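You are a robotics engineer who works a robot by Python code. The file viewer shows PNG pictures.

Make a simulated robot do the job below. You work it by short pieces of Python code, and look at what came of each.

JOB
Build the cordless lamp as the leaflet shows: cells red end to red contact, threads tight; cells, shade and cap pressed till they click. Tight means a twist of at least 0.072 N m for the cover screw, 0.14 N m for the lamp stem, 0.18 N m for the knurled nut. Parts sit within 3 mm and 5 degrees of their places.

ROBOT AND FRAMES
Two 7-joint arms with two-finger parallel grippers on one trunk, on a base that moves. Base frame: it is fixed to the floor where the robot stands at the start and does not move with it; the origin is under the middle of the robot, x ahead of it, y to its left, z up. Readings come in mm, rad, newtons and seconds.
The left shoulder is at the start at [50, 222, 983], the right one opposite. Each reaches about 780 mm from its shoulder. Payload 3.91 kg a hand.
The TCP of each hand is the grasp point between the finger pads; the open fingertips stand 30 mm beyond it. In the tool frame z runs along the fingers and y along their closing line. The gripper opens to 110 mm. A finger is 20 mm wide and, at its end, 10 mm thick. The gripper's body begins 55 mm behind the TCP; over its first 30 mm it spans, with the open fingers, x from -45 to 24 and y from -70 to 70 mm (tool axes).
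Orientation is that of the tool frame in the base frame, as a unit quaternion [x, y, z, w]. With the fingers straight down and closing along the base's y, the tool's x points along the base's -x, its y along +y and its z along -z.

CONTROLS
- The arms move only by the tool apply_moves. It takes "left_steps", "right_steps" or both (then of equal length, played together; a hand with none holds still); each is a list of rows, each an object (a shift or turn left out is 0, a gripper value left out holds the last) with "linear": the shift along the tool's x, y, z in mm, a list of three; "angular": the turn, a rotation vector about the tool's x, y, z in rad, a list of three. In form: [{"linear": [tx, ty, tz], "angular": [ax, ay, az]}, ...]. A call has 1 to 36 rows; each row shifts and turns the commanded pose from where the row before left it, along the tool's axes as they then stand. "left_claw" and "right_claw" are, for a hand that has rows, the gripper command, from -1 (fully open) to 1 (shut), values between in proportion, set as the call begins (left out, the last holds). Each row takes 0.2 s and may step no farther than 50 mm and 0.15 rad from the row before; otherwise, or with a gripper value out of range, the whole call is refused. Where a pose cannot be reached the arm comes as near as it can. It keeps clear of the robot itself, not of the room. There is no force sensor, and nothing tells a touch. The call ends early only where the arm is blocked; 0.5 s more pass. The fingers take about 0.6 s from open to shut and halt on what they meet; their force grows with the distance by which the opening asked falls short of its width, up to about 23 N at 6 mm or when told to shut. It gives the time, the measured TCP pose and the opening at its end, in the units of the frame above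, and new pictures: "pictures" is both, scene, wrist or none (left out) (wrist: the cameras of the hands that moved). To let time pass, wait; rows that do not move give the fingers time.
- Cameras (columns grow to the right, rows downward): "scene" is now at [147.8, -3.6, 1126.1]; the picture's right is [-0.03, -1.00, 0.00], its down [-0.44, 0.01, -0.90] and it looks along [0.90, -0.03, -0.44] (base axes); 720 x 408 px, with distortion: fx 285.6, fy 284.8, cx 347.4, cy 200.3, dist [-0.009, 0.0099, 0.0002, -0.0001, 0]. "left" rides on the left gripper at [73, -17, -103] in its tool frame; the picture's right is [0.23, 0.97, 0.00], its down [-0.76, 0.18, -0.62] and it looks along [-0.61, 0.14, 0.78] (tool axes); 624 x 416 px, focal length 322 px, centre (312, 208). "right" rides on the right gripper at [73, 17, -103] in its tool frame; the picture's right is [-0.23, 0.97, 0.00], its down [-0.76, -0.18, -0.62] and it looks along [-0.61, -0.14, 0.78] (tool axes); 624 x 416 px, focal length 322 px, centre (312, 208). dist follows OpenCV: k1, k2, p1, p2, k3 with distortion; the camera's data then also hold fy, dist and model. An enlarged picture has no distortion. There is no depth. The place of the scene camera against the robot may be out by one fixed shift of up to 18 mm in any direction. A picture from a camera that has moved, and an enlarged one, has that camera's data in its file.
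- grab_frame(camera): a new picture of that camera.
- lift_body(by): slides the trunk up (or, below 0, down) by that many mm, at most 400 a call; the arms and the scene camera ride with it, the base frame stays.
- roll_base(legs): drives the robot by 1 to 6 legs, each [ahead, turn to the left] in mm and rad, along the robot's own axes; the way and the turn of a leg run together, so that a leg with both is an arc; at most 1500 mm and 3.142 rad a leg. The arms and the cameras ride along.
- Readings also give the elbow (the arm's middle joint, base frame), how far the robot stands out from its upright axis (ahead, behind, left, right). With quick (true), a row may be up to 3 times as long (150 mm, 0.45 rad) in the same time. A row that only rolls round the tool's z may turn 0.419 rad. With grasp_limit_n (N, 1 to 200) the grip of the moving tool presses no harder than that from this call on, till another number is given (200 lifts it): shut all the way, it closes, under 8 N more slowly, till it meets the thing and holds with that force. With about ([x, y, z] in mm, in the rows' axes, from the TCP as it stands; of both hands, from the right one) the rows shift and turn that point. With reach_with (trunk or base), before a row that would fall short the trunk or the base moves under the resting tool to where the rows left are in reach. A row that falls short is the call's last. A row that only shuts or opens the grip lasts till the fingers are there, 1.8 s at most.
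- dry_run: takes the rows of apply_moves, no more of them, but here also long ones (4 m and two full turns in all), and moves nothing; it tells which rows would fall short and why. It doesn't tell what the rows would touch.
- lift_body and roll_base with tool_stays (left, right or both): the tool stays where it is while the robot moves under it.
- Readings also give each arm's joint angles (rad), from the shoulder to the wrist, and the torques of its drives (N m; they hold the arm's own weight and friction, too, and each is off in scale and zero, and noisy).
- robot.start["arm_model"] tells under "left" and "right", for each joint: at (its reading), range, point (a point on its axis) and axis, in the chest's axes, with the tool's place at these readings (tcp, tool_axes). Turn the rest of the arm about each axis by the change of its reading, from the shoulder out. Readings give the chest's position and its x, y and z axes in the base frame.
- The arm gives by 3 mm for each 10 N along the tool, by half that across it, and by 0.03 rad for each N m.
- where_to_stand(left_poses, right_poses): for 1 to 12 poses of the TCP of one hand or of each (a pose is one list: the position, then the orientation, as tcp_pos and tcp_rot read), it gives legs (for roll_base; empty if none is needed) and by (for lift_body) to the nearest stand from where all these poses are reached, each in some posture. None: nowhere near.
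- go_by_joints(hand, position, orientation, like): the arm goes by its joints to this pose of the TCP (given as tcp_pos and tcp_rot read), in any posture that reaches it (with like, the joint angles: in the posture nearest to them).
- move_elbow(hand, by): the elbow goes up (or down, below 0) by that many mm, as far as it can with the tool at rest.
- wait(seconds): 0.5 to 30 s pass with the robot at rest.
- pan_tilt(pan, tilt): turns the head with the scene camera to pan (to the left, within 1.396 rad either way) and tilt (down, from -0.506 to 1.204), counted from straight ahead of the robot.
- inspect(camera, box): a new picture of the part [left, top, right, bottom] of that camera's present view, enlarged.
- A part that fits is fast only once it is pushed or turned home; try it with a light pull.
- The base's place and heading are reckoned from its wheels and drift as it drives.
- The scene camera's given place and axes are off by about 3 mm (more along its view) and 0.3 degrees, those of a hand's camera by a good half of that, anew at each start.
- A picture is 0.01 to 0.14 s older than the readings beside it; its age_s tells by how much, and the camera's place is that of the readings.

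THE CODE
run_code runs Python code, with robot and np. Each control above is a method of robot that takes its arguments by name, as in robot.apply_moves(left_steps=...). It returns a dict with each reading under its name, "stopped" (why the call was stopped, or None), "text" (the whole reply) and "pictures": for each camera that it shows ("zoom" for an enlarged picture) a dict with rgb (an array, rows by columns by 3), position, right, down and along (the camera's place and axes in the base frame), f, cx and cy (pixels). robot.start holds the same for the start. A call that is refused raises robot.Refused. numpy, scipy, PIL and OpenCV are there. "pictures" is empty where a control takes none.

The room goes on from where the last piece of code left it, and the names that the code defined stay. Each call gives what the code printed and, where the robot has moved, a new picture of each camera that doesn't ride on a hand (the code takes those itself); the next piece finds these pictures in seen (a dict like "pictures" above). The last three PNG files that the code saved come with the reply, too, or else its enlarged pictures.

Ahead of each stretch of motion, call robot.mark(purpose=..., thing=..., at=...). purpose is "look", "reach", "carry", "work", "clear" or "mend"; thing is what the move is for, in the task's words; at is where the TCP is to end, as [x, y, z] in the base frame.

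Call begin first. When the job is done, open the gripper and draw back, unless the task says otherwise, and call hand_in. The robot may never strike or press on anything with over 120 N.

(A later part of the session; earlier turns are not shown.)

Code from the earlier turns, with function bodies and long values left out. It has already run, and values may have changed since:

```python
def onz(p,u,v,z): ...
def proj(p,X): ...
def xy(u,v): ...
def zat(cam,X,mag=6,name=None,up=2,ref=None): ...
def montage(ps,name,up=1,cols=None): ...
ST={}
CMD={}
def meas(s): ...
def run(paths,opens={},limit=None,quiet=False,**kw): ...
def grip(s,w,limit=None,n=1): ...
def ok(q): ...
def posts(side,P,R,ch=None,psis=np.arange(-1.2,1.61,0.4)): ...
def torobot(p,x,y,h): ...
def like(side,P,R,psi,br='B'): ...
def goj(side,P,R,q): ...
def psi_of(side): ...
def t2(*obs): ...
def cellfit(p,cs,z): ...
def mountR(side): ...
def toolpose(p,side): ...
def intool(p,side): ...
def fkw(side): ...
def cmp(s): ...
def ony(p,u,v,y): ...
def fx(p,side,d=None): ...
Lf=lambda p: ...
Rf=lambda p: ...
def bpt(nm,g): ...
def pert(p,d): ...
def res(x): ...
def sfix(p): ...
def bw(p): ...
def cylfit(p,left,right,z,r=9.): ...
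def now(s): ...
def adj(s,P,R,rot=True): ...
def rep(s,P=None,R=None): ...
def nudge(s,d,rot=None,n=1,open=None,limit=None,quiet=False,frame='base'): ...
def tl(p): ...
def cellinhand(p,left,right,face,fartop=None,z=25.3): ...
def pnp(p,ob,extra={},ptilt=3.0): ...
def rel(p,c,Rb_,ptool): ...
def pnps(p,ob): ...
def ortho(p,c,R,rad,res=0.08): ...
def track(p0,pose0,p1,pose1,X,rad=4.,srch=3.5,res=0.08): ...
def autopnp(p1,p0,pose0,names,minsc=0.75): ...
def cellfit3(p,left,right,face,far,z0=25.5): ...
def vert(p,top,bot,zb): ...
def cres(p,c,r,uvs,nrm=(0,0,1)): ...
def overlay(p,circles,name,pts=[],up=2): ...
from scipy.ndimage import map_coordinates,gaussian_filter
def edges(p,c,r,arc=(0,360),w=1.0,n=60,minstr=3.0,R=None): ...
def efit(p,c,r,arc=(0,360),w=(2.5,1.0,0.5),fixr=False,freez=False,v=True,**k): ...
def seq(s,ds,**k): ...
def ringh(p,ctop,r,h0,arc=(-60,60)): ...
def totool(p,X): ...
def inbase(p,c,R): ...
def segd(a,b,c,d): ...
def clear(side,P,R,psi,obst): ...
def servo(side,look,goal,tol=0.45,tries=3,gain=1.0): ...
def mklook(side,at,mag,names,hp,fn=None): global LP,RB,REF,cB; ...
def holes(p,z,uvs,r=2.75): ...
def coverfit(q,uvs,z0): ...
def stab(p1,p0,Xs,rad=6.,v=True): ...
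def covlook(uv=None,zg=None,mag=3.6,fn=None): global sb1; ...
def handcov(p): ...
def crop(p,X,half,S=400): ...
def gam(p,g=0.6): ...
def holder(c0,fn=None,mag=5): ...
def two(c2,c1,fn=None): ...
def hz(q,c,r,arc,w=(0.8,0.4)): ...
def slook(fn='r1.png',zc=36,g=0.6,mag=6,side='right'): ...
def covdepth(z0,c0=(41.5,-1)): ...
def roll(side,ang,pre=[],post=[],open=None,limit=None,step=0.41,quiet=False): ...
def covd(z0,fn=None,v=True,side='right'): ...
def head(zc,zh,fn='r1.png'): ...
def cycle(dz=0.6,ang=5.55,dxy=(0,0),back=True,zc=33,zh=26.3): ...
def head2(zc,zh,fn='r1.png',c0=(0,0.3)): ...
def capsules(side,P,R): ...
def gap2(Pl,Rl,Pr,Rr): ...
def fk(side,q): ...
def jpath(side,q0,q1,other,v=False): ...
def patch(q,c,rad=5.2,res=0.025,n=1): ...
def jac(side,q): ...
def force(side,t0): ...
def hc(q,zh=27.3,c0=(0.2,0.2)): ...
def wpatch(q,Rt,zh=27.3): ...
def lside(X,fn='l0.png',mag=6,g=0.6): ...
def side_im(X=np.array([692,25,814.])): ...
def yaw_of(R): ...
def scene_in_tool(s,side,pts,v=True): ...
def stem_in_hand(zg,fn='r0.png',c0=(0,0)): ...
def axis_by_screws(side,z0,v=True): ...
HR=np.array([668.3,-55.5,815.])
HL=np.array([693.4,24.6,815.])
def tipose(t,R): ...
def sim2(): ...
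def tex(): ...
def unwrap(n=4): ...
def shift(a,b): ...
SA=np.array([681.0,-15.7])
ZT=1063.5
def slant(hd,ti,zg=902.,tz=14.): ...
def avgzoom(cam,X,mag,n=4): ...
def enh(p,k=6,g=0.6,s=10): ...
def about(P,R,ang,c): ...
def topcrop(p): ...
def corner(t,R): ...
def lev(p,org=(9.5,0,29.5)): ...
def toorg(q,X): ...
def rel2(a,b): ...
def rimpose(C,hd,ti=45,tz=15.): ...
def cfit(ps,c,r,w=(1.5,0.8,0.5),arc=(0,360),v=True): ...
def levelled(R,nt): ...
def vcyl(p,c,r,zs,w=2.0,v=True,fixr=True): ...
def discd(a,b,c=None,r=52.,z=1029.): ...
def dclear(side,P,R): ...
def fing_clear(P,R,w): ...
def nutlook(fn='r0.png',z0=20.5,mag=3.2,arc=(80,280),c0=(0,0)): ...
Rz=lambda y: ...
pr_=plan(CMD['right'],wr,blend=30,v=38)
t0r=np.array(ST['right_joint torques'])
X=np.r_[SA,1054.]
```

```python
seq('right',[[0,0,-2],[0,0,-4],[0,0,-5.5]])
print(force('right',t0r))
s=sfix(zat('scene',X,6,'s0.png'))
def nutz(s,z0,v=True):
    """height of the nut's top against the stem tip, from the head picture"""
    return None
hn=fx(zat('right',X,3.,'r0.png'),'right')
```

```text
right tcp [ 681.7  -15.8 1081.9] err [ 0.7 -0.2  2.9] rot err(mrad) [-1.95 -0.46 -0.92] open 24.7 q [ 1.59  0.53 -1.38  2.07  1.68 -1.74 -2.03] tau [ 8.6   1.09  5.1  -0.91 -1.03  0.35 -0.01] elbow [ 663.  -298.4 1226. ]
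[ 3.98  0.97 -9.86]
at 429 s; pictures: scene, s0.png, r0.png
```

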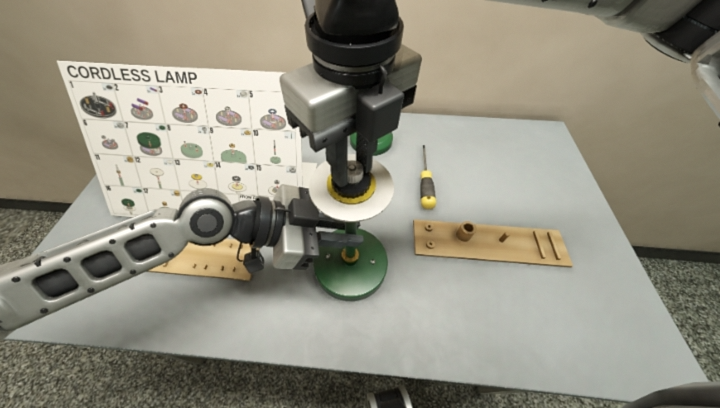

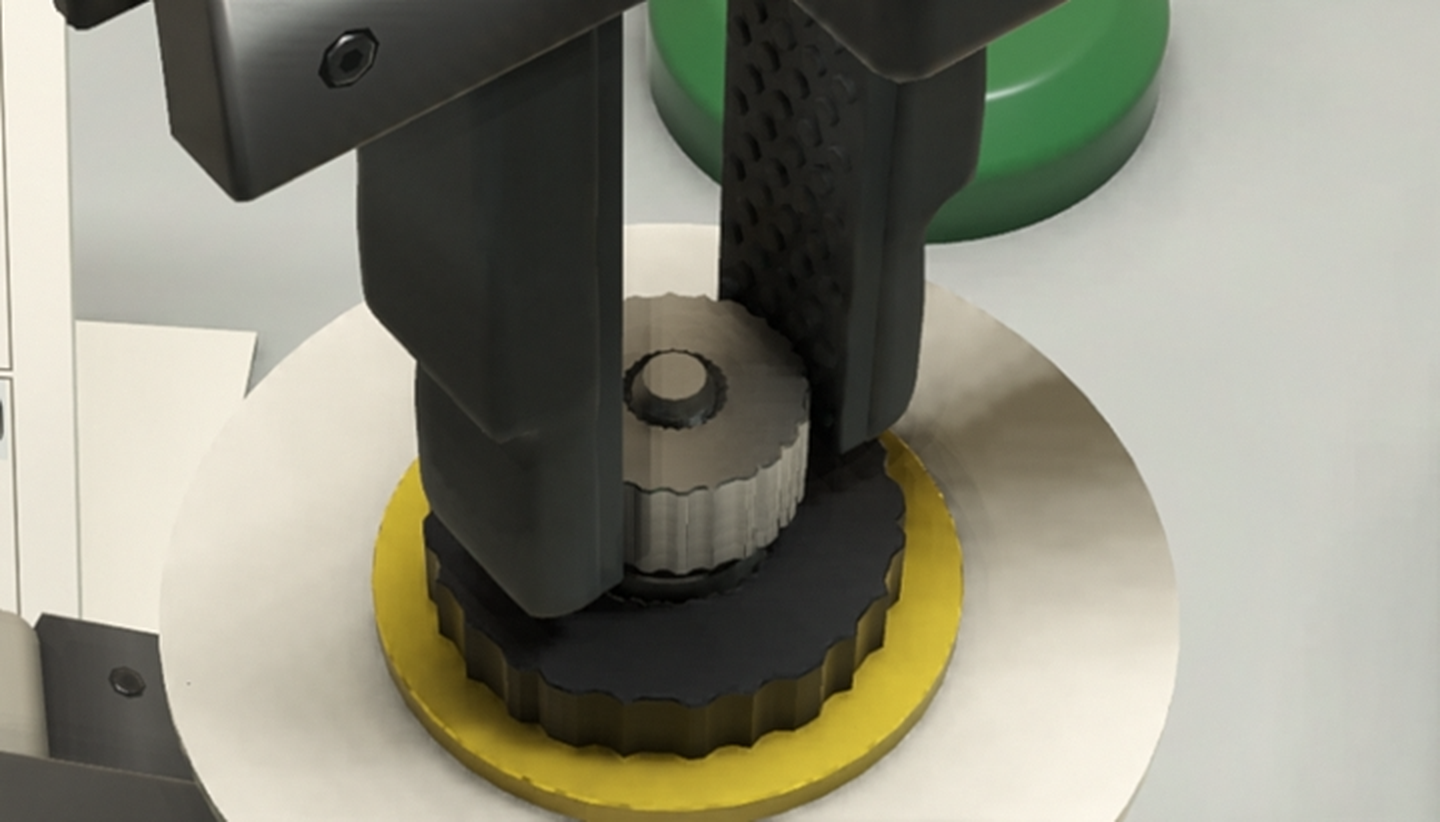

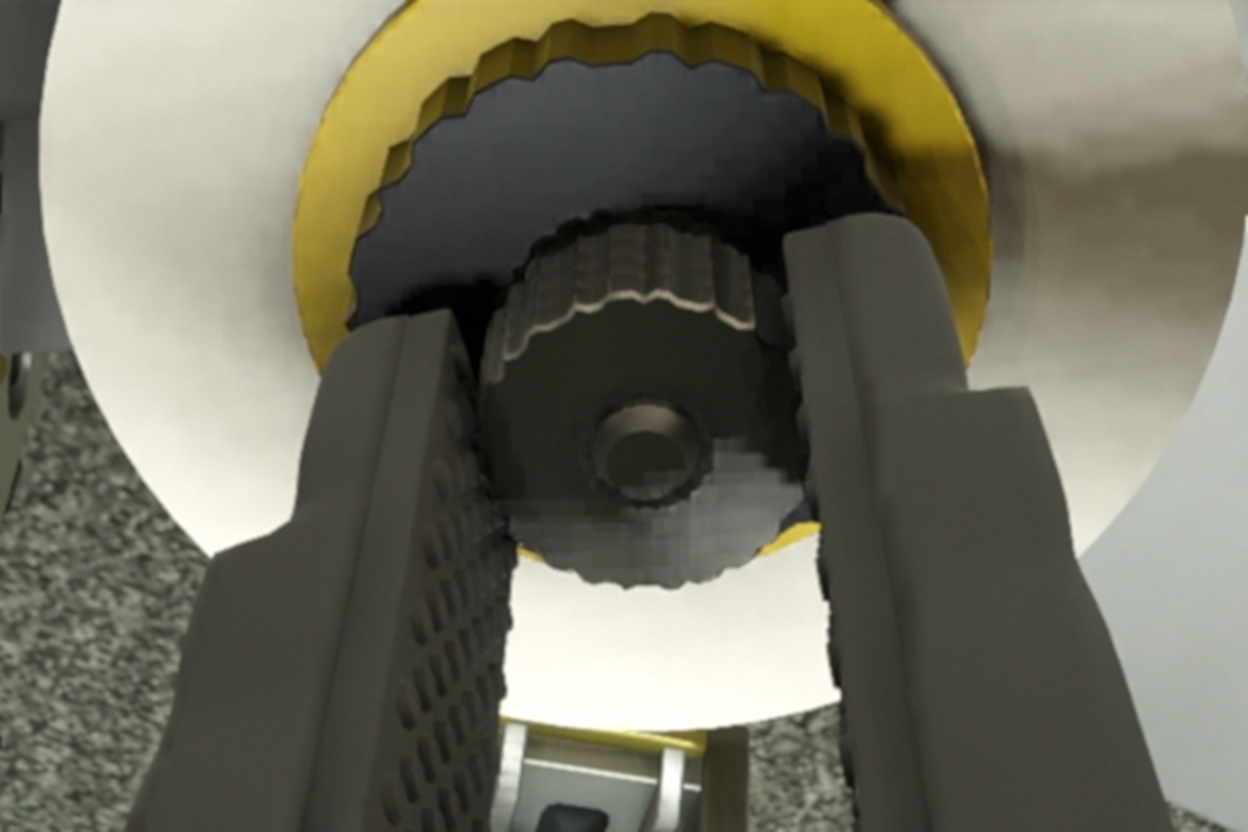

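```python
def nuth(z0=-2.,fn='s0.png'):
    s=sfix(zat('scene',np.r_[SA,1054.],6,None))
    best=None
    img=gaussian_filter(np.asarray(s['rgb']).astype(float).mean(2),0.8)
    a=np.linspace(0,2*np.pi,32,endpoint=False);e=np.c_[np.cos(a),np.sin(a),0*a]
    def sc(c):
        U0=proj(s,c+e*2.75)-.5;U1=proj(s,c+e*3.25)-.5
        return np.sqrt(np.abs(map_coordinates(img,[U0[:,1],U0[:,0]],order=1)-map_coordinates(img,[U1[:,1],U1[:,0]],order=1))).sum()
    b=max((sc(np.r_[SA+[x,y],ZT]),x,y) for x in np.arange(-2.5,2.6,.25) for y in np.arange(-2.5,2.6,.25))
    ct,rt=efit(s,np.r_[SA+b[1:],ZT],3.0,w=(0.4,),fixr=True,v=False)
    zs=np.arange(-9,0.5,0.05);a=np.radians(np.linspace(-40,40,41))+np.arctan2(*(s['position']-ct)[1::-1]);e=np.c_[np.cos(a),np.sin(a),0*a]
    def pr(r,z):
        U=proj(s,ct+e*r+[0,0,z])-.5;return map_coordinates(img,[U[:,1],U[:,0]],order=1)
    g=[np.abs(pr(4.9,z+.25)-pr(4.9,z-.25)).mean() for z in zs]
    m=np.abs(zs-z0)<1.2;z=zs[m][np.argmax(np.array(g)[m])]
    if fn: overlay(s,[(ct,3.),(ct+[0,0,z],4.9),(ct+[0,0,z],12.6)],fn)
    print('tip',ct,'nut top below tip',round(-z,2));return z
nuth(-1.9,None)
robot.mark(purpose='work',thing='knurled nut',at=[float(SA[0]),float(SA[1]),1077.])
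roll('right',4.78,pre=[[0,0,-0.6]])
print(force('right',t0r))
nuth(-2.6)
hn=fx(zat('right',X,3.,'r0.png'),'right')
```

```text
tip [ 681.3   -16.73 1063.5 ] nut top below tip 2.0
right tcp [ 681.6  -15.9 1081.4] err [ 0.6 -0.3  1.8] rot err(mrad) [-0.55  2.77  1.04] open 24.5 q [ 1.82  0.54 -1.62  2.07  1.8  -1.54  2.72] tau [ 9.96 -0.13  5.34 -1.88 -0.76  0.49  0.01] elbow [ 654.1 -299.7 1275.7]
[ 3.18  1.7  -7.02]
tip [ 678.73  -13.77 1063.5 ] nut top below tip 1.45
at 432 s; pictures: scene, s0.png, r0.png
```

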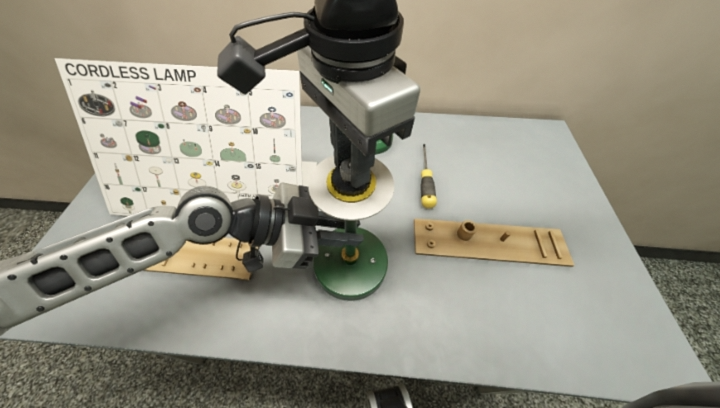

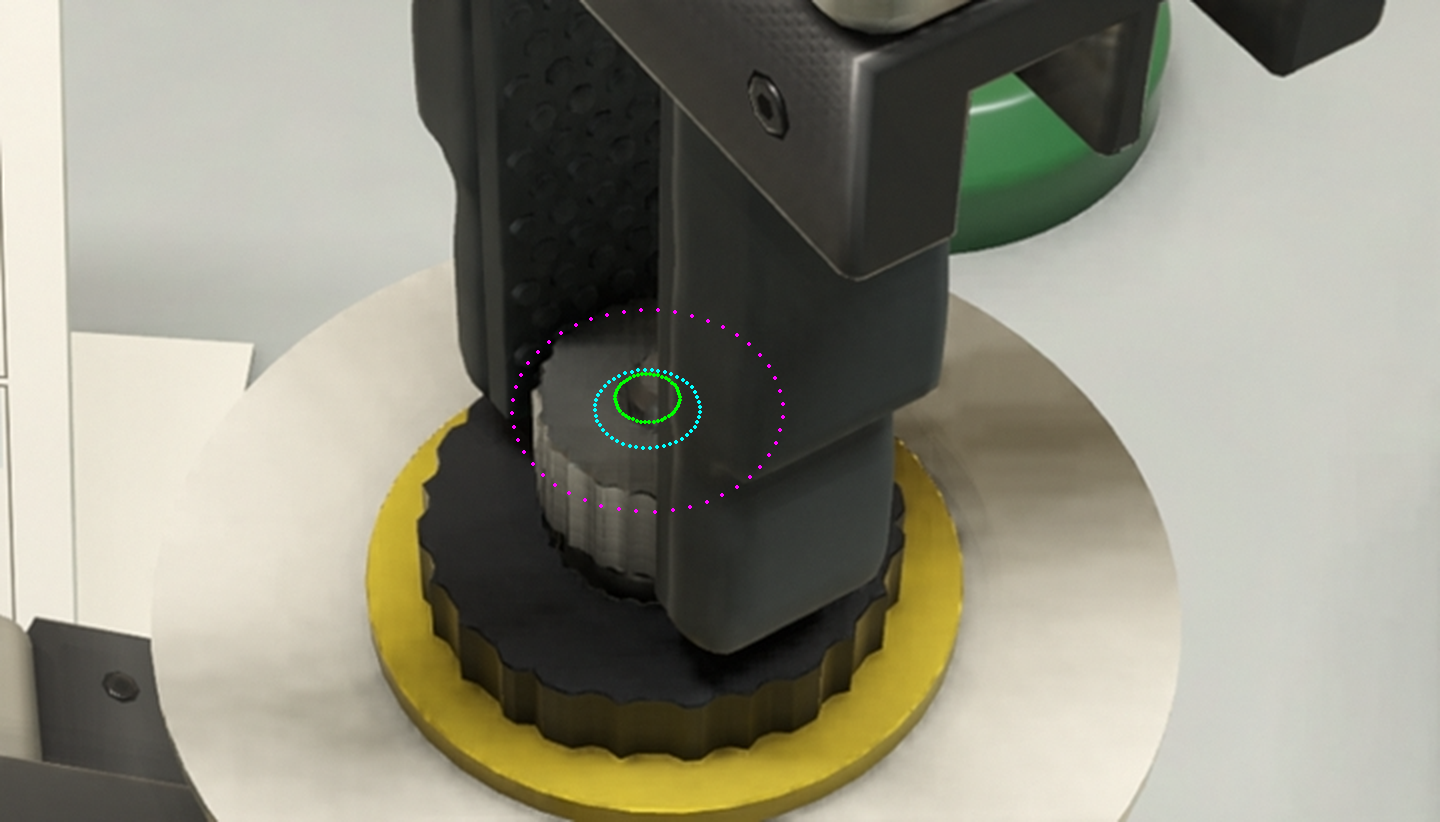

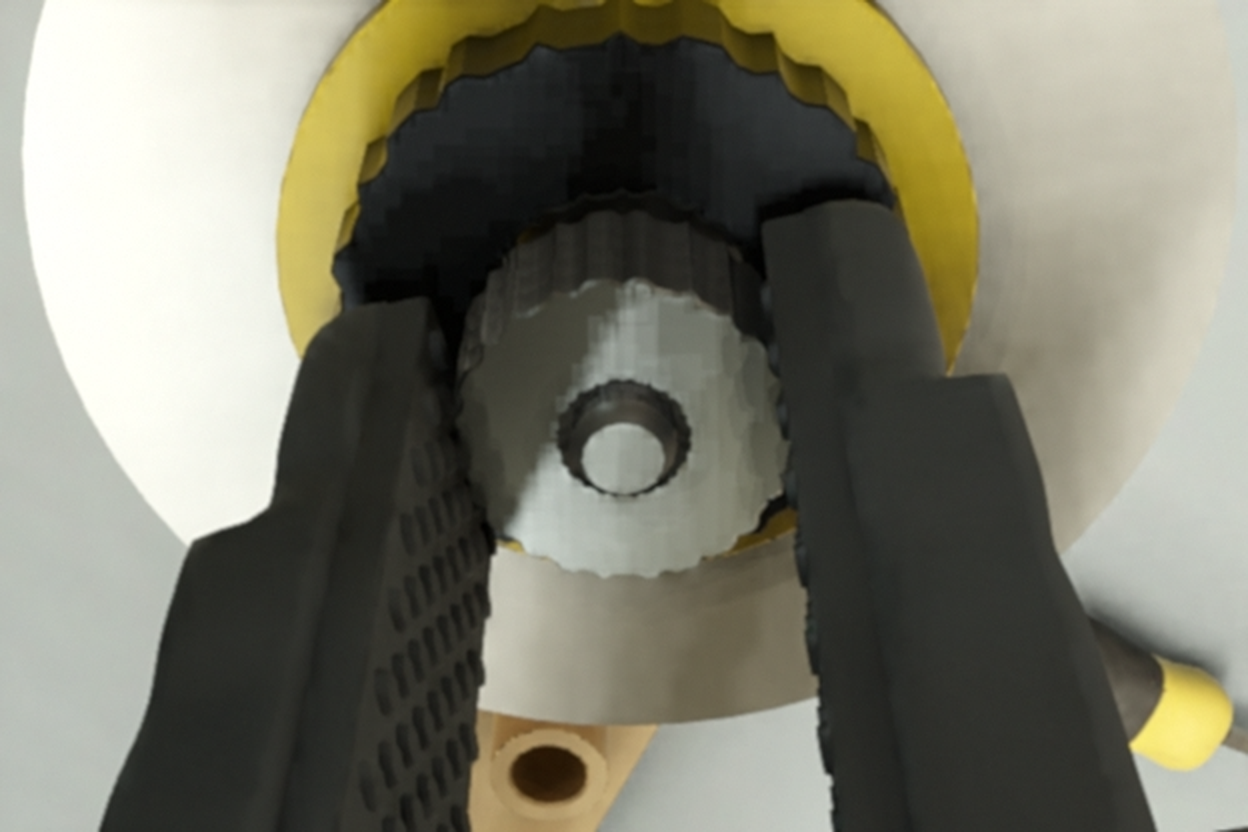

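```python
def nuth2(z0,fn='r0.png'):
    P,R=CMD['right'];q=tl(fx(zat('right',P+R.apply([0,0,22]),4.5,None),'right'))
    zt=meas('right')[0][2]-ZT
    img=gaussian_filter(np.asarray(q['rgb']).astype(float).mean(2),0.8)
    def ring(c,r,d,arc=(0,360)):
        a=np.radians(np.linspace(*arc,40));e=np.c_[np.cos(a),np.sin(a),0*a]
        U0=proj(q,c+e*(r-d))-.5;U1=proj(q,c+e*(r+d))-.5
        return np.sqrt(np.abs(map_coordinates(img,[U0[:,1],U0[:,0]],order=1)-map_coordinates(img,[U1[:,1],U1[:,0]],order=1))).mean()
    b=max((ring(np.array([x,y,zt]),3.,.15)+ring(np.array([x,y,zt+z]),4.9,.15,(-110,110)),x,y,z) for x in np.arange(-2,2.1,.2) for y in np.arange(-1.6,1.7,.2) for z in np.arange(z0-1.4,z0+1.5,.35))
    b=max((ring(np.array([x,y,zt]),3.,.12)+ring(np.array([x,y,zt+z]),4.9,.12,(-110,110)),x,y,z) for x in b[1]+np.arange(-.2,.21,.05) for y in b[2]+np.arange(-.2,.21,.05) for z in b[3]+np.arange(-.4,.41,.05))
    c=np.array([b[1],b[2],zt])
    if fn: overlay(q,[(c,3.),(c+[0,0,b[3]],4.9),(c+[0,0,b[3]],12.6)],fn)
    print('axis in tool',c,'nut top below tip',round(b[3],2));return c,b[3]
def stroke(dz,ang=5.5,back=-5.5):
    grip('right',38)
    roll('right',back,quiet=True)
    grip('right',0)
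    roll('right',ang,pre=[[0,0,dz]] if dz else [])
    print(force('right',t0r))
nuth2(3.,None)
stroke(0)
nuth2(4.)
```

```text
axis in tool [-0.85 -0.05 17.9 ] nut top below tip 3.2
right tcp [ 682.7  -15.8 1078.7] err [ 1.7 -0.2 -0.9] rot err(mrad) [-0.55  2.77  1.04] open 38.3 q [ 1.82  0.54 -1.62  2.06  1.8  -1.54  2.71] tau [10.25  0.87  6.39 -1.14 -0.08  0.02 -0.06] elbow [ 655.5 -302.6 1272.4]
right tcp [ 680.7  -14.8 1078.6] err [-0.3  0.8 -1. ] rot err(mrad) [ 1.66  1.11 -1.48] open 25.2 q [ 1.58  0.52 -1.36  2.06  1.69 -1.75 -2.75] tau [11.08  1.33  6.54 -0.83 -0.44 -0.07 -0.03] elbow [ 666.  -297.1 1213.8]
right tcp [ 681.6  -15.7 1078. ] err [ 0.6 -0.1 -1.6] rot err(mrad) [ 0.56  4.44 -3.4 ] open 25.2 q [ 1.85  0.54 -1.64  2.07  1.82 -1.52  2.72] tau [12.85  1.76  7.25 -2.32 -0.55 -0.38  0.01] elbow [ 653.4 -302.5 1278.1]
[ 2.15 -3.03  3.38]
axis in tool [-2.15 -0.   14.5 ] nut top below tip 4.25
at 440 s; pictures: scene, r0.png
```

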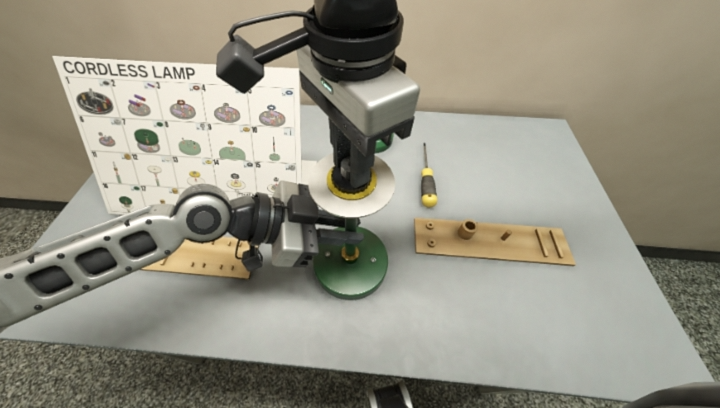

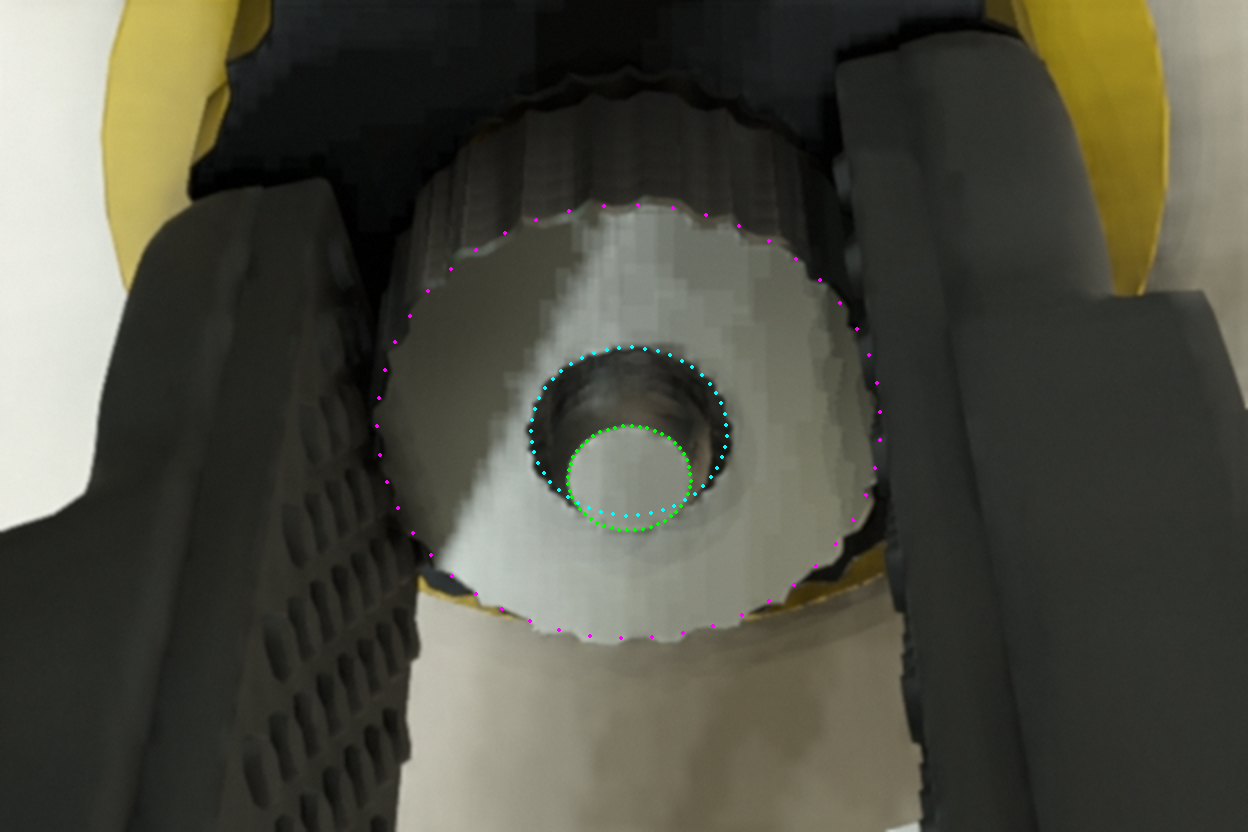

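```python
grip('right',38)
P,R=CMD['right'];d=R.inv().apply(np.r_[xy(0,-1.1)-xy(0,0),-0.3][:3] if len(xy(0,0))==2 else xy(0,-1.1)-xy(0,0))
roll('right',-5.5,pre=[d])
c,z=nuth2(4.2)
s=sfix(zat('scene',np.r_[SA,1054.],6,'s0.png'))
```

```text
right tcp [ 683.3  -15.3 1080.5] err [2.3 0.3 0.9] rot err(mrad) [ 1.1  -5.55  1.04] open 38.0 q [ 1.85  0.54 -1.64  2.07  1.81 -1.52  2.71] tau [10.08  0.22  6.13 -0.59 -0.14  0.09 -0.07] elbow [ 654.5 -302.5 1280.9]
right tcp [ 681.5  -16.9 1080.1] err [ 0.8  -0.24  0.8 ] rot err(mrad) [0.55 2.77 2.96] open 38.0 q [ 1.58  0.53 -1.35  2.07  1.68 -1.76 -2.75] tau [10.14  0.3   6.51 -0.24 -0.16 -0.01 -0.09] elbow [ 660.5 -300.1 1211.7]
axis in tool [-0.2 -1.  16.6] nut top below tip 4.3
at 445 s; pictures: scene, r0.png, s0.png
```

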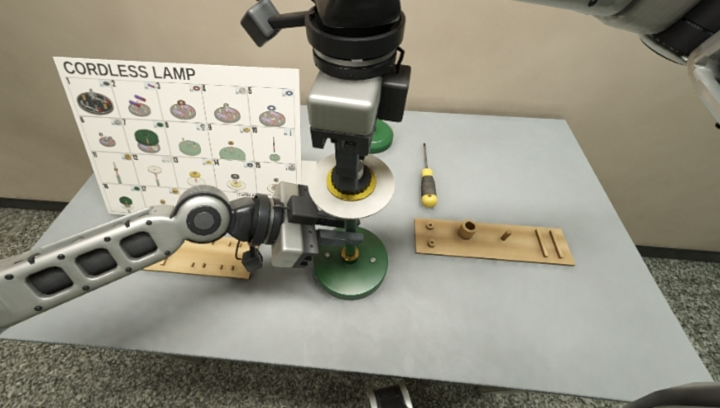

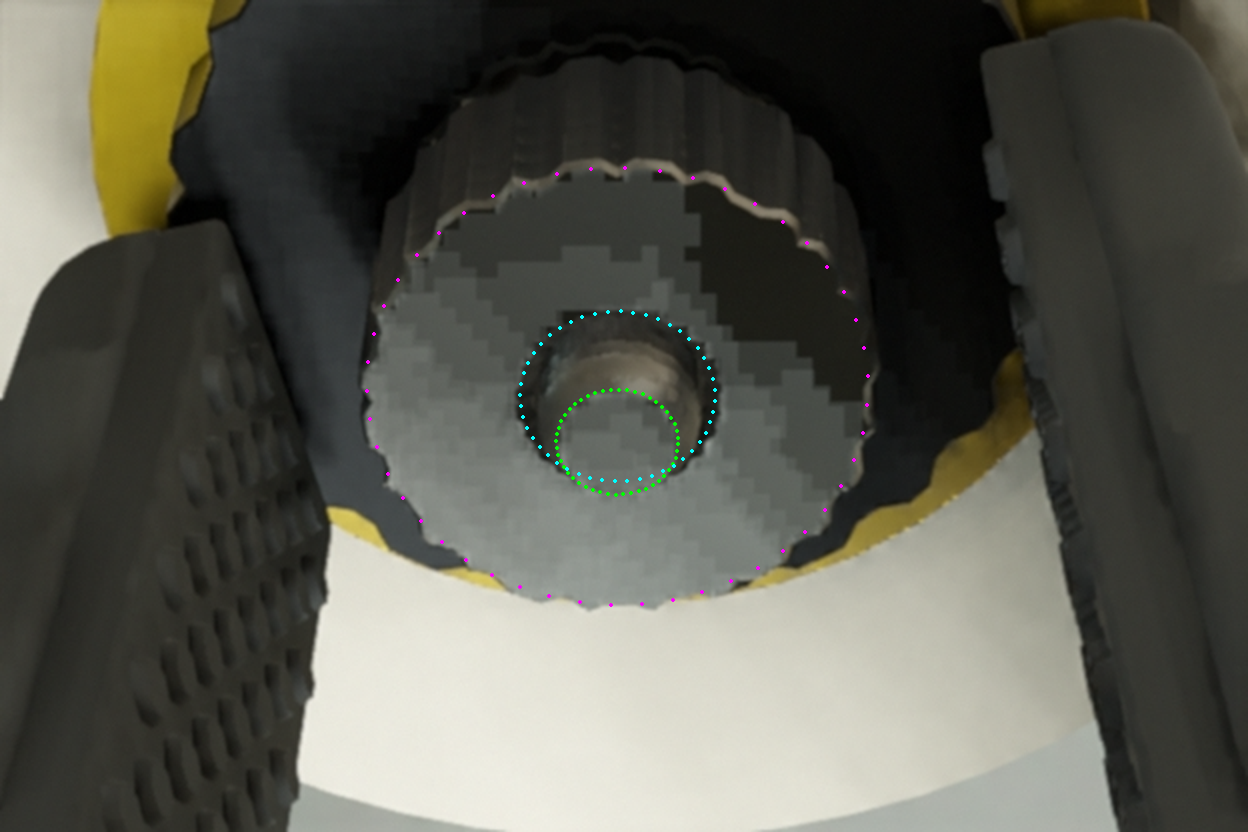

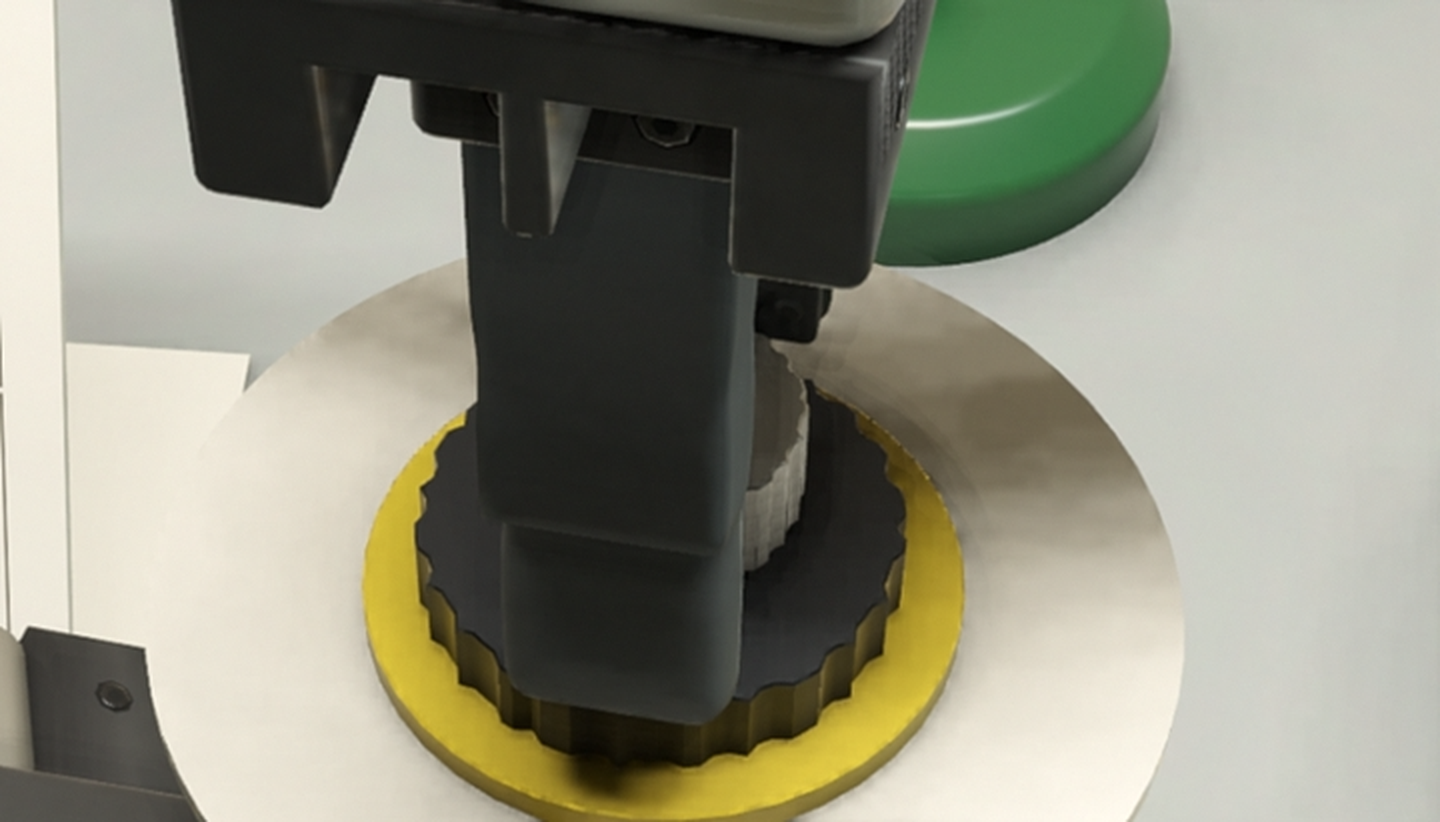

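```python
roll('right',0,pre=[[0,-0.7,0],[0,0,0]],open=0)
if ST['right_opening']>26.5: grip('right',0)
roll('right',5.5,pre=[[0,0,0.9]])
print(force('right',t0r))
c,z=nuth2(5.4)
```

```text
right tcp [ 681.   -16.7 1080. ] err [ 0.94 -0.31  0.7 ] rot err(mrad) [0.55 2.77 2.96] open 24.2 q [ 1.58  0.53 -1.35  2.07  1.68 -1.76 -2.75] tau [10.95  1.54  6.45 -0.86 -0.43 -0.09 -0.02] elbow [ 660.5 -300.1 1211.7]
right tcp [ 681.1  -15.9 1078.9] err [1.04 0.49 0.5 ] rot err(mrad) [-3.33  2.22  2.7 ] open 24.2 q [ 1.84  0.54 -1.64  2.07  1.81 -1.53  2.71] tau [10.81  1.21  6.28 -0.7   0.06  0.17 -0.04] elbow [ 653.6 -305.  1276.9]
[-1.07 -0.27 -1.93]
axis in tool [-0.25 -0.05 15.4 ] nut top below tip 5.55
at 449 s; pictures: scene, r0.png
```

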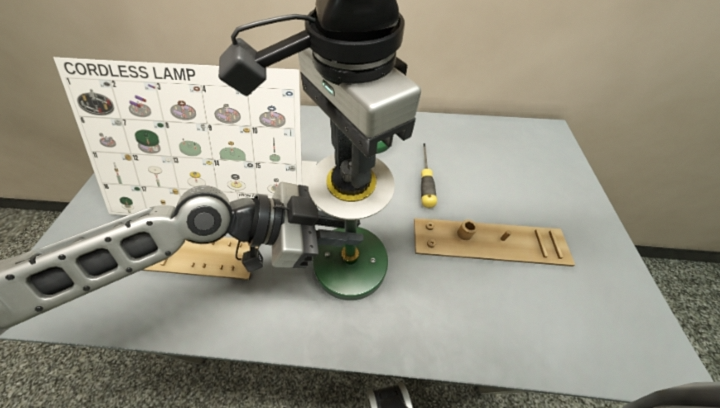

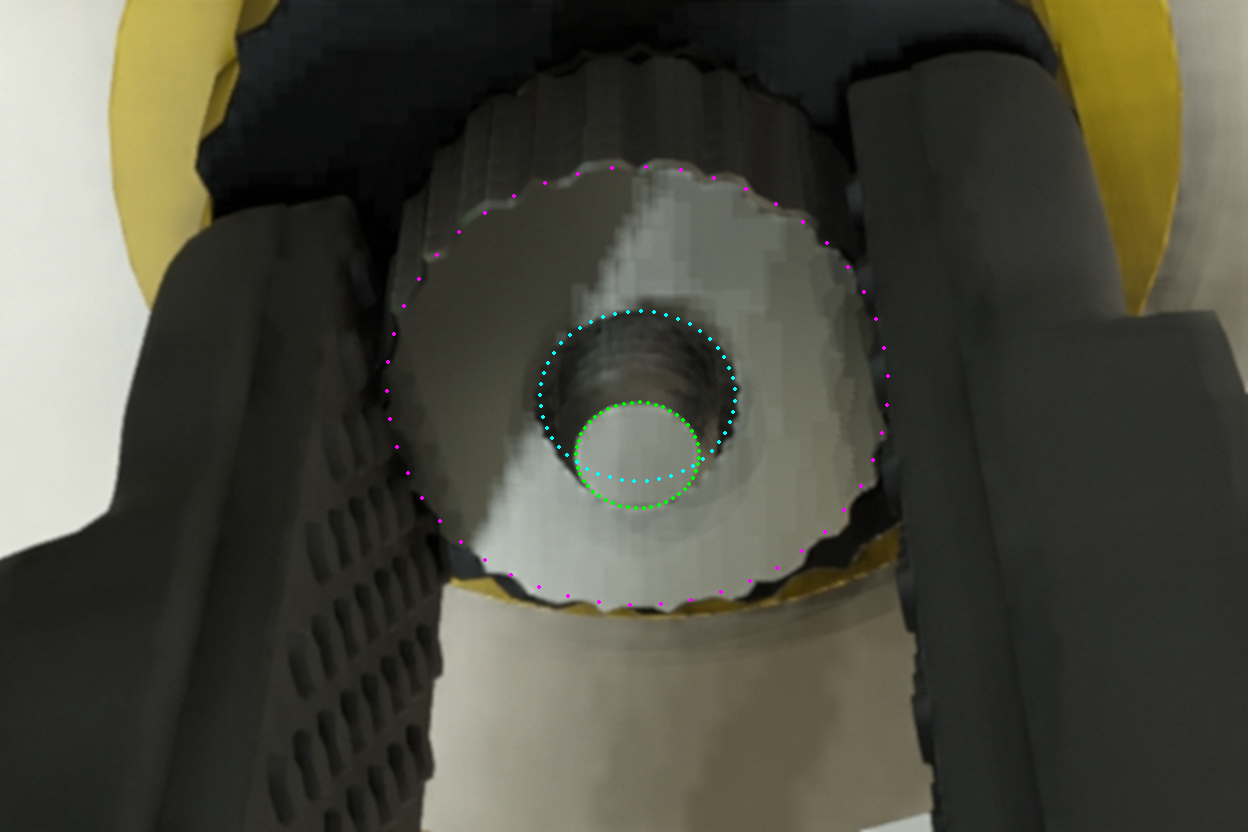

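```python
def heads(fn=None):
    s=sfix(zat('scene',np.r_[SA,815.],6,None));H=[]
    img=gaussian_filter(np.asarray(s['rgb']).astype(float),(1.5,1.5,0));red=img[...,0]
    out=[]
    for hh in (HR,HL):
        u,v=proj(s,hh);u=int(u);v=int(v);w=34
        sub=red[v-w:v+w,u-w:u+w];m=np.maximum(sub-np.median(sub)-25,0)
        yy,xx=np.mgrid[0:2*w,0:2*w]
        out.append(onz(s,u-w+(m*xx).sum()/m.sum()+.5,v-w+(m*yy).sum()/m.sum()+.5,hh[2]))
    d=out[0]-out[1];print('heads',out,'angle',round(np.degrees(np.arctan2(d[1],d[0])),2))
    if fn: overlay(s,[],fn,pts=out)
    return out
heads('s0.png')
stroke(0.9)
c,z=nuth2(6.6);heads();
```

```text
heads [array([667.56, -55.18, 815.  ]), array([693.93,  24.27, 815.  ])] angle -108.36
right tcp [ 681.2  -15.9 1079. ] err [1.14 0.49 0.6 ] rot err(mrad) [-3.33  2.22  2.7 ] open 37.9 q [ 1.84  0.54 -1.64  2.07  1.81 -1.53  2.71] tau [10.38  0.62  6.4  -0.95 -0.05  0.   -0.09] elbow [ 653.6 -305.  1276.9]
right tcp [ 680.6  -16.1 1079.4] err [0.54 0.29 1.  ] rot err(mrad) [-0.   -0.    7.39] open 24.9 q [ 1.57  0.52 -1.35  2.07  1.68 -1.77 -2.75] tau [10.98  1.11  6.22 -0.27 -0.17  0.03 -0.04] elbow [ 664.8 -298.7 1210.6]
right tcp [ 681.3  -16.2 1077.6] err [1.24 0.19 0.1 ] rot err(mrad) [ 0.    0.   -1.74] open 24.9 q [ 1.82  0.54 -1.61  2.07  1.81 -1.55  2.72] tau [10.51  0.79  6.15 -0.75 -0.08  0.12  0.  ] elbow [ 654.4 -302.  1270.6]
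[-0.5  -0.35 -2.85]
axis in tool [ 0.05 -0.   14.1 ] nut top below tip 6.6
heads [array([667.47, -55.2 , 815.  ]), array([694.26,  24.34, 815.  ])] angle -108.61
at 457 s; pictures: scene, s0.png, r0.png
```

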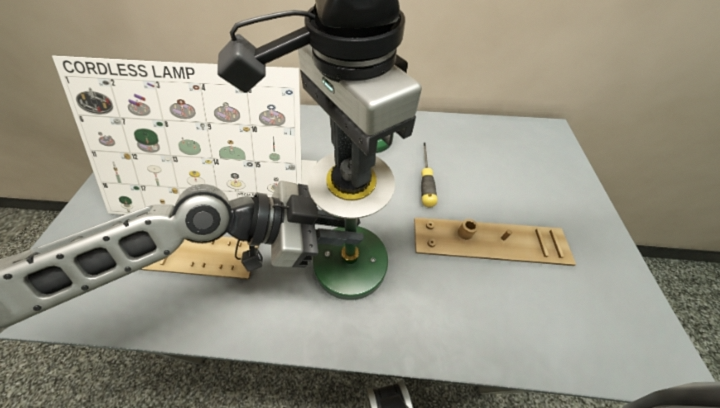

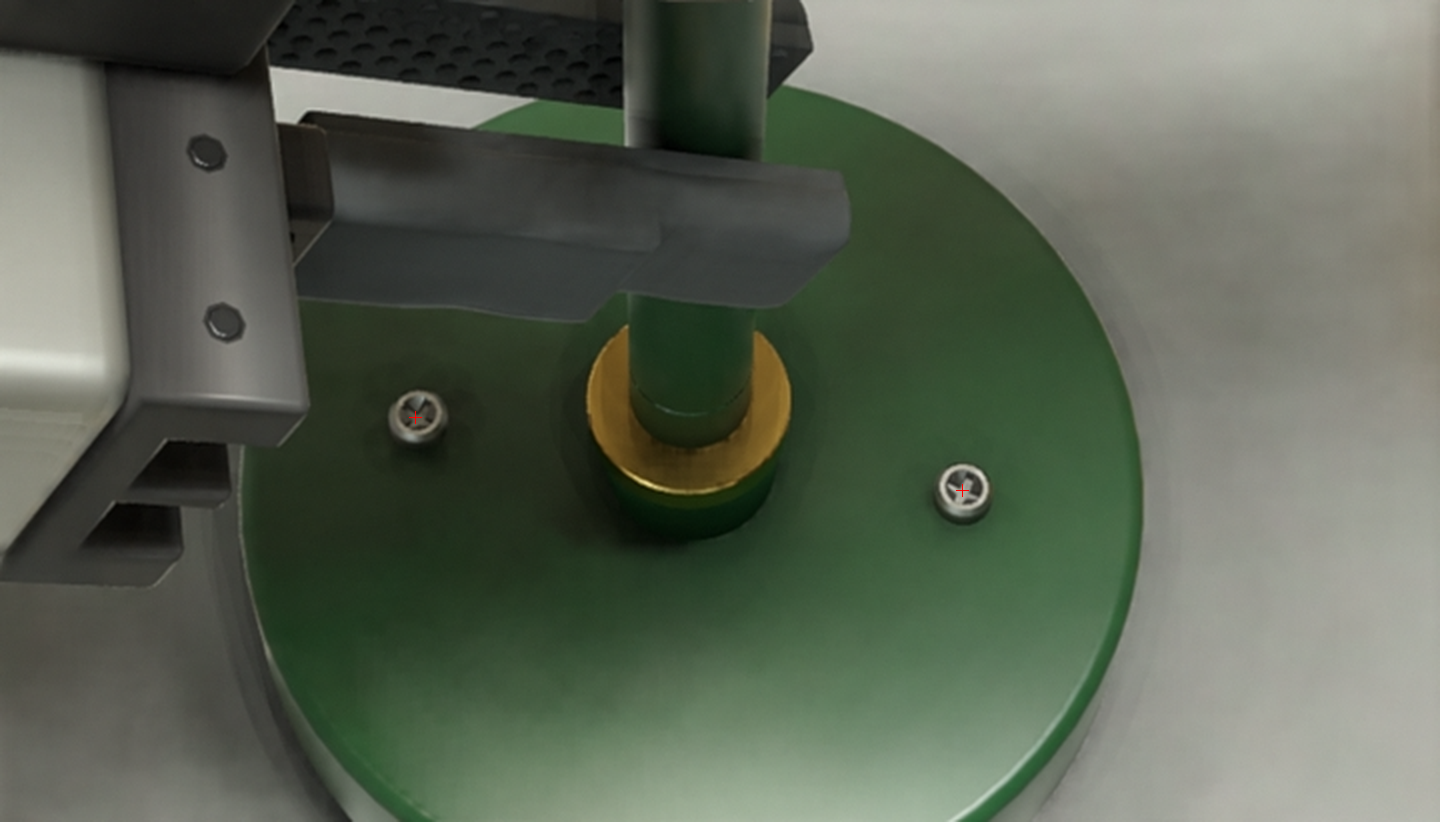

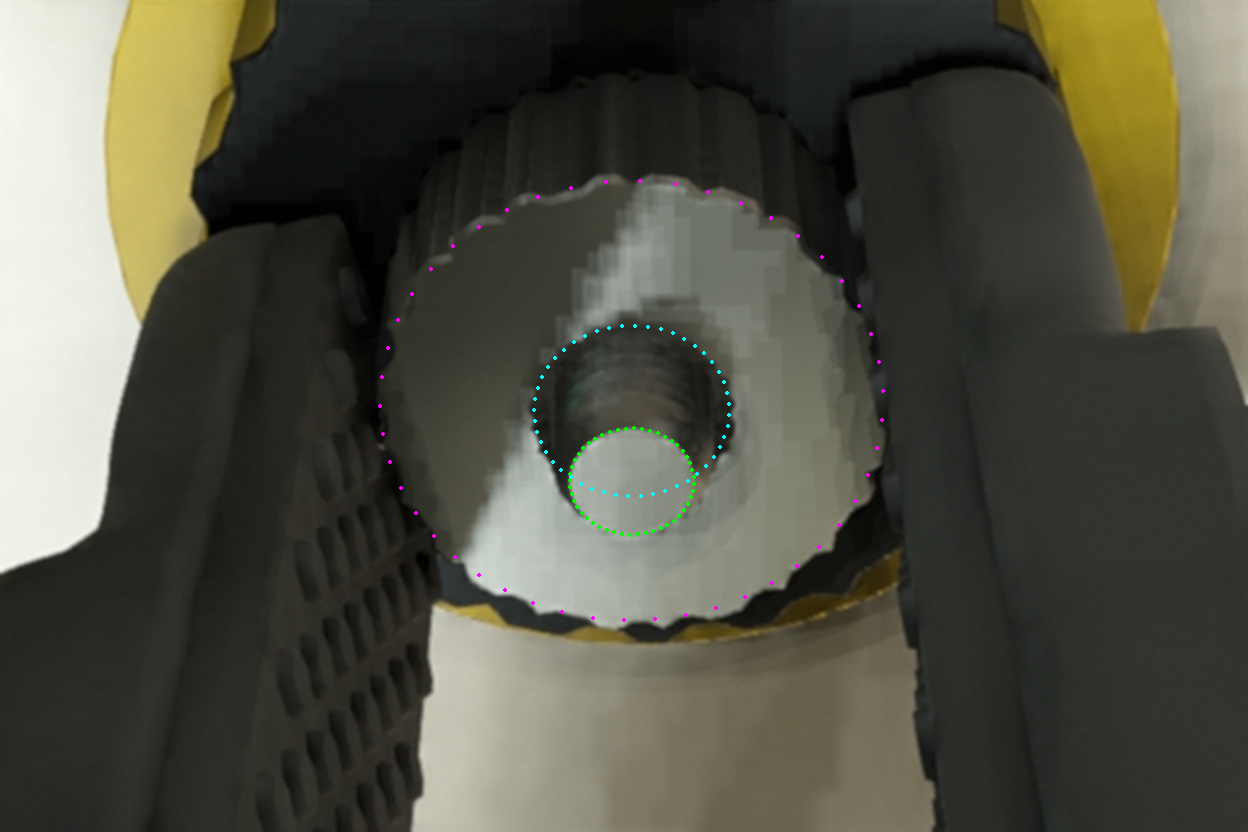

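```python
grip('right',38)
roll('right',-5.5,quiet=True)
grip('right',0)
def nshot():
    P,R=CMD['right'];return tl(fx(zat('right',P+R.apply([0,0,24]),4,None),'right'))
n0=nshot()
roll('right',2.6,pre=[[0,0,0.3]])
n1=nshot()
heads();montage([n0,n1],'r0.png',up=1.2)
nuth2(7.0,None)
```

```text
right tcp [ 681.3  -16.2 1077.6] err [1.24 0.19 0.1 ] rot err(mrad) [ 0.    0.   -1.74] open 38.0 q [ 1.82  0.54 -1.61  2.07  1.8  -1.55  2.72] tau [10.23  0.42  6.23 -0.94 -0.05  0.03 -0.11] elbow [ 651.8 -302.1 1268.6]
right tcp [ 681.2  -16.2 1077.5] err [1.14 0.19 0.  ] rot err(mrad) [ 2.78 -0.55  1.3 ] open 24.6 q [ 1.58  0.53 -1.36  2.07  1.68 -1.75 -2.75] tau [10.63  1.67  6.69 -0.94 -0.38 -0.09 -0.04] elbow [ 662.  -297.7 1212.3]
right tcp [ 681.8  -15.7 1076.9] err [ 1.74  0.69 -0.3 ] rot err(mrad) [-1.3  -1.52  1.29] open 24.6 q [ 1.68  0.54 -1.46  2.07  1.73 -1.67 -0.15] tau [10.29  1.82  6.23 -0.47 -0.02 -0.4  -0.06] elbow [ 661.  -300.9 1237.4]
heads [array([667.46, -55.22, 815.  ]), array([694.45,  24.25, 815.  ])] angle -108.76
axis in tool [-0.15  0.05 13.4 ] nut top below tip 6.4
at 464 s; pictures: scene, r0.png
```

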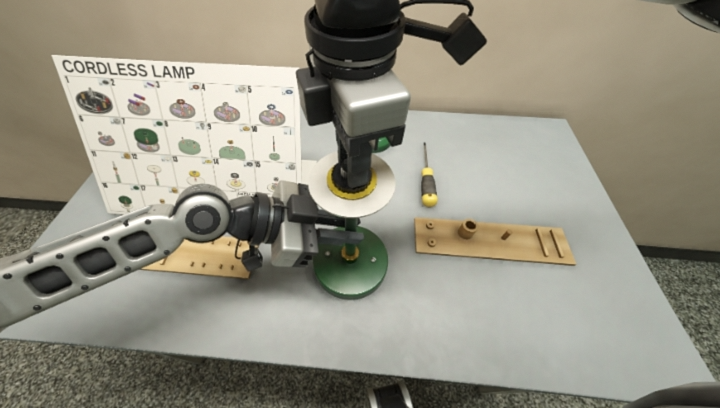

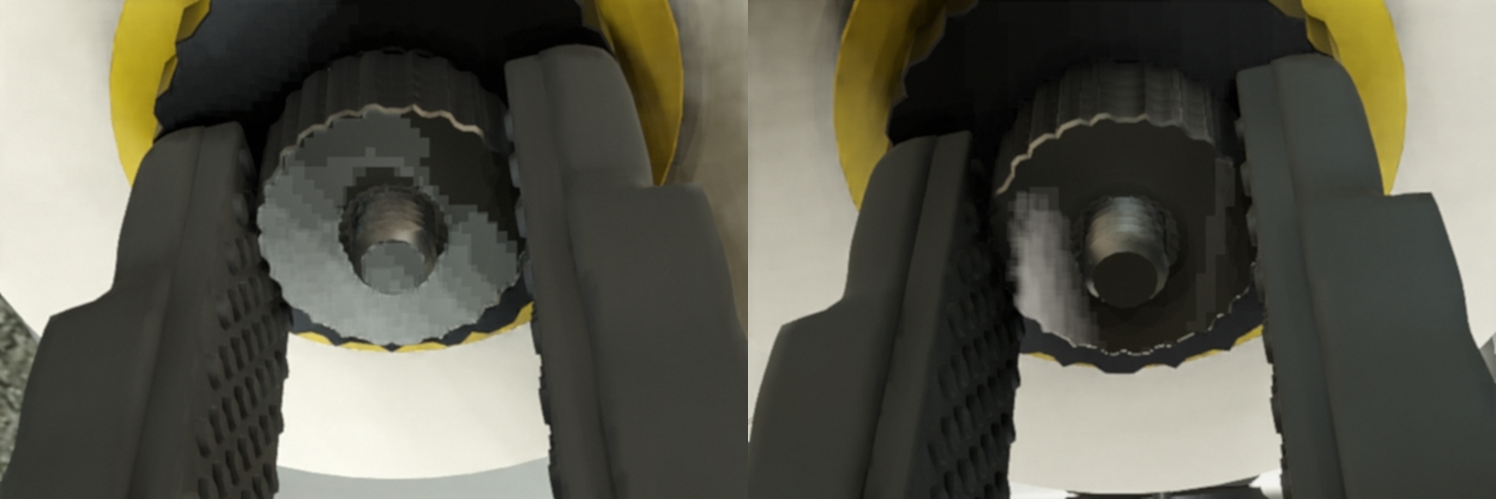

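```python
roll('right',1.3)
n2=nshot();heads()
if ST['right_joint torques'][6]<0.12:
    roll('right',0.9)
n3=nshot();heads()
montage([n0,n1,n2,n3],'r0.png',up=1.2,cols=2)
print(ST['left_joint torques'])
```

```text
right tcp [ 682.   -15.5 1076.6] err [ 1.94  0.89 -0.6 ] rot err(mrad) [0.   0.   0.62] open 24.6 q [ 1.73  0.54 -1.52  2.07  1.75 -1.62  1.14] tau [10.87  1.2   6.03 -0.42 -0.06  0.07  0.13] elbow [ 659.6 -298.  1249.5]
heads [array([667.43, -55.17, 815.  ]), array([694.51,  24.29, 815.  ])] angle -108.82
heads [array([667.43, -55.17, 815.  ]), array([694.51,  24.29, 815.  ])] angle -108.82
[7.68, 0.81, 4.07, 3.63, 0.25, 0.47, 0.14]
at 465 s; pictures: scene, r0.png
```

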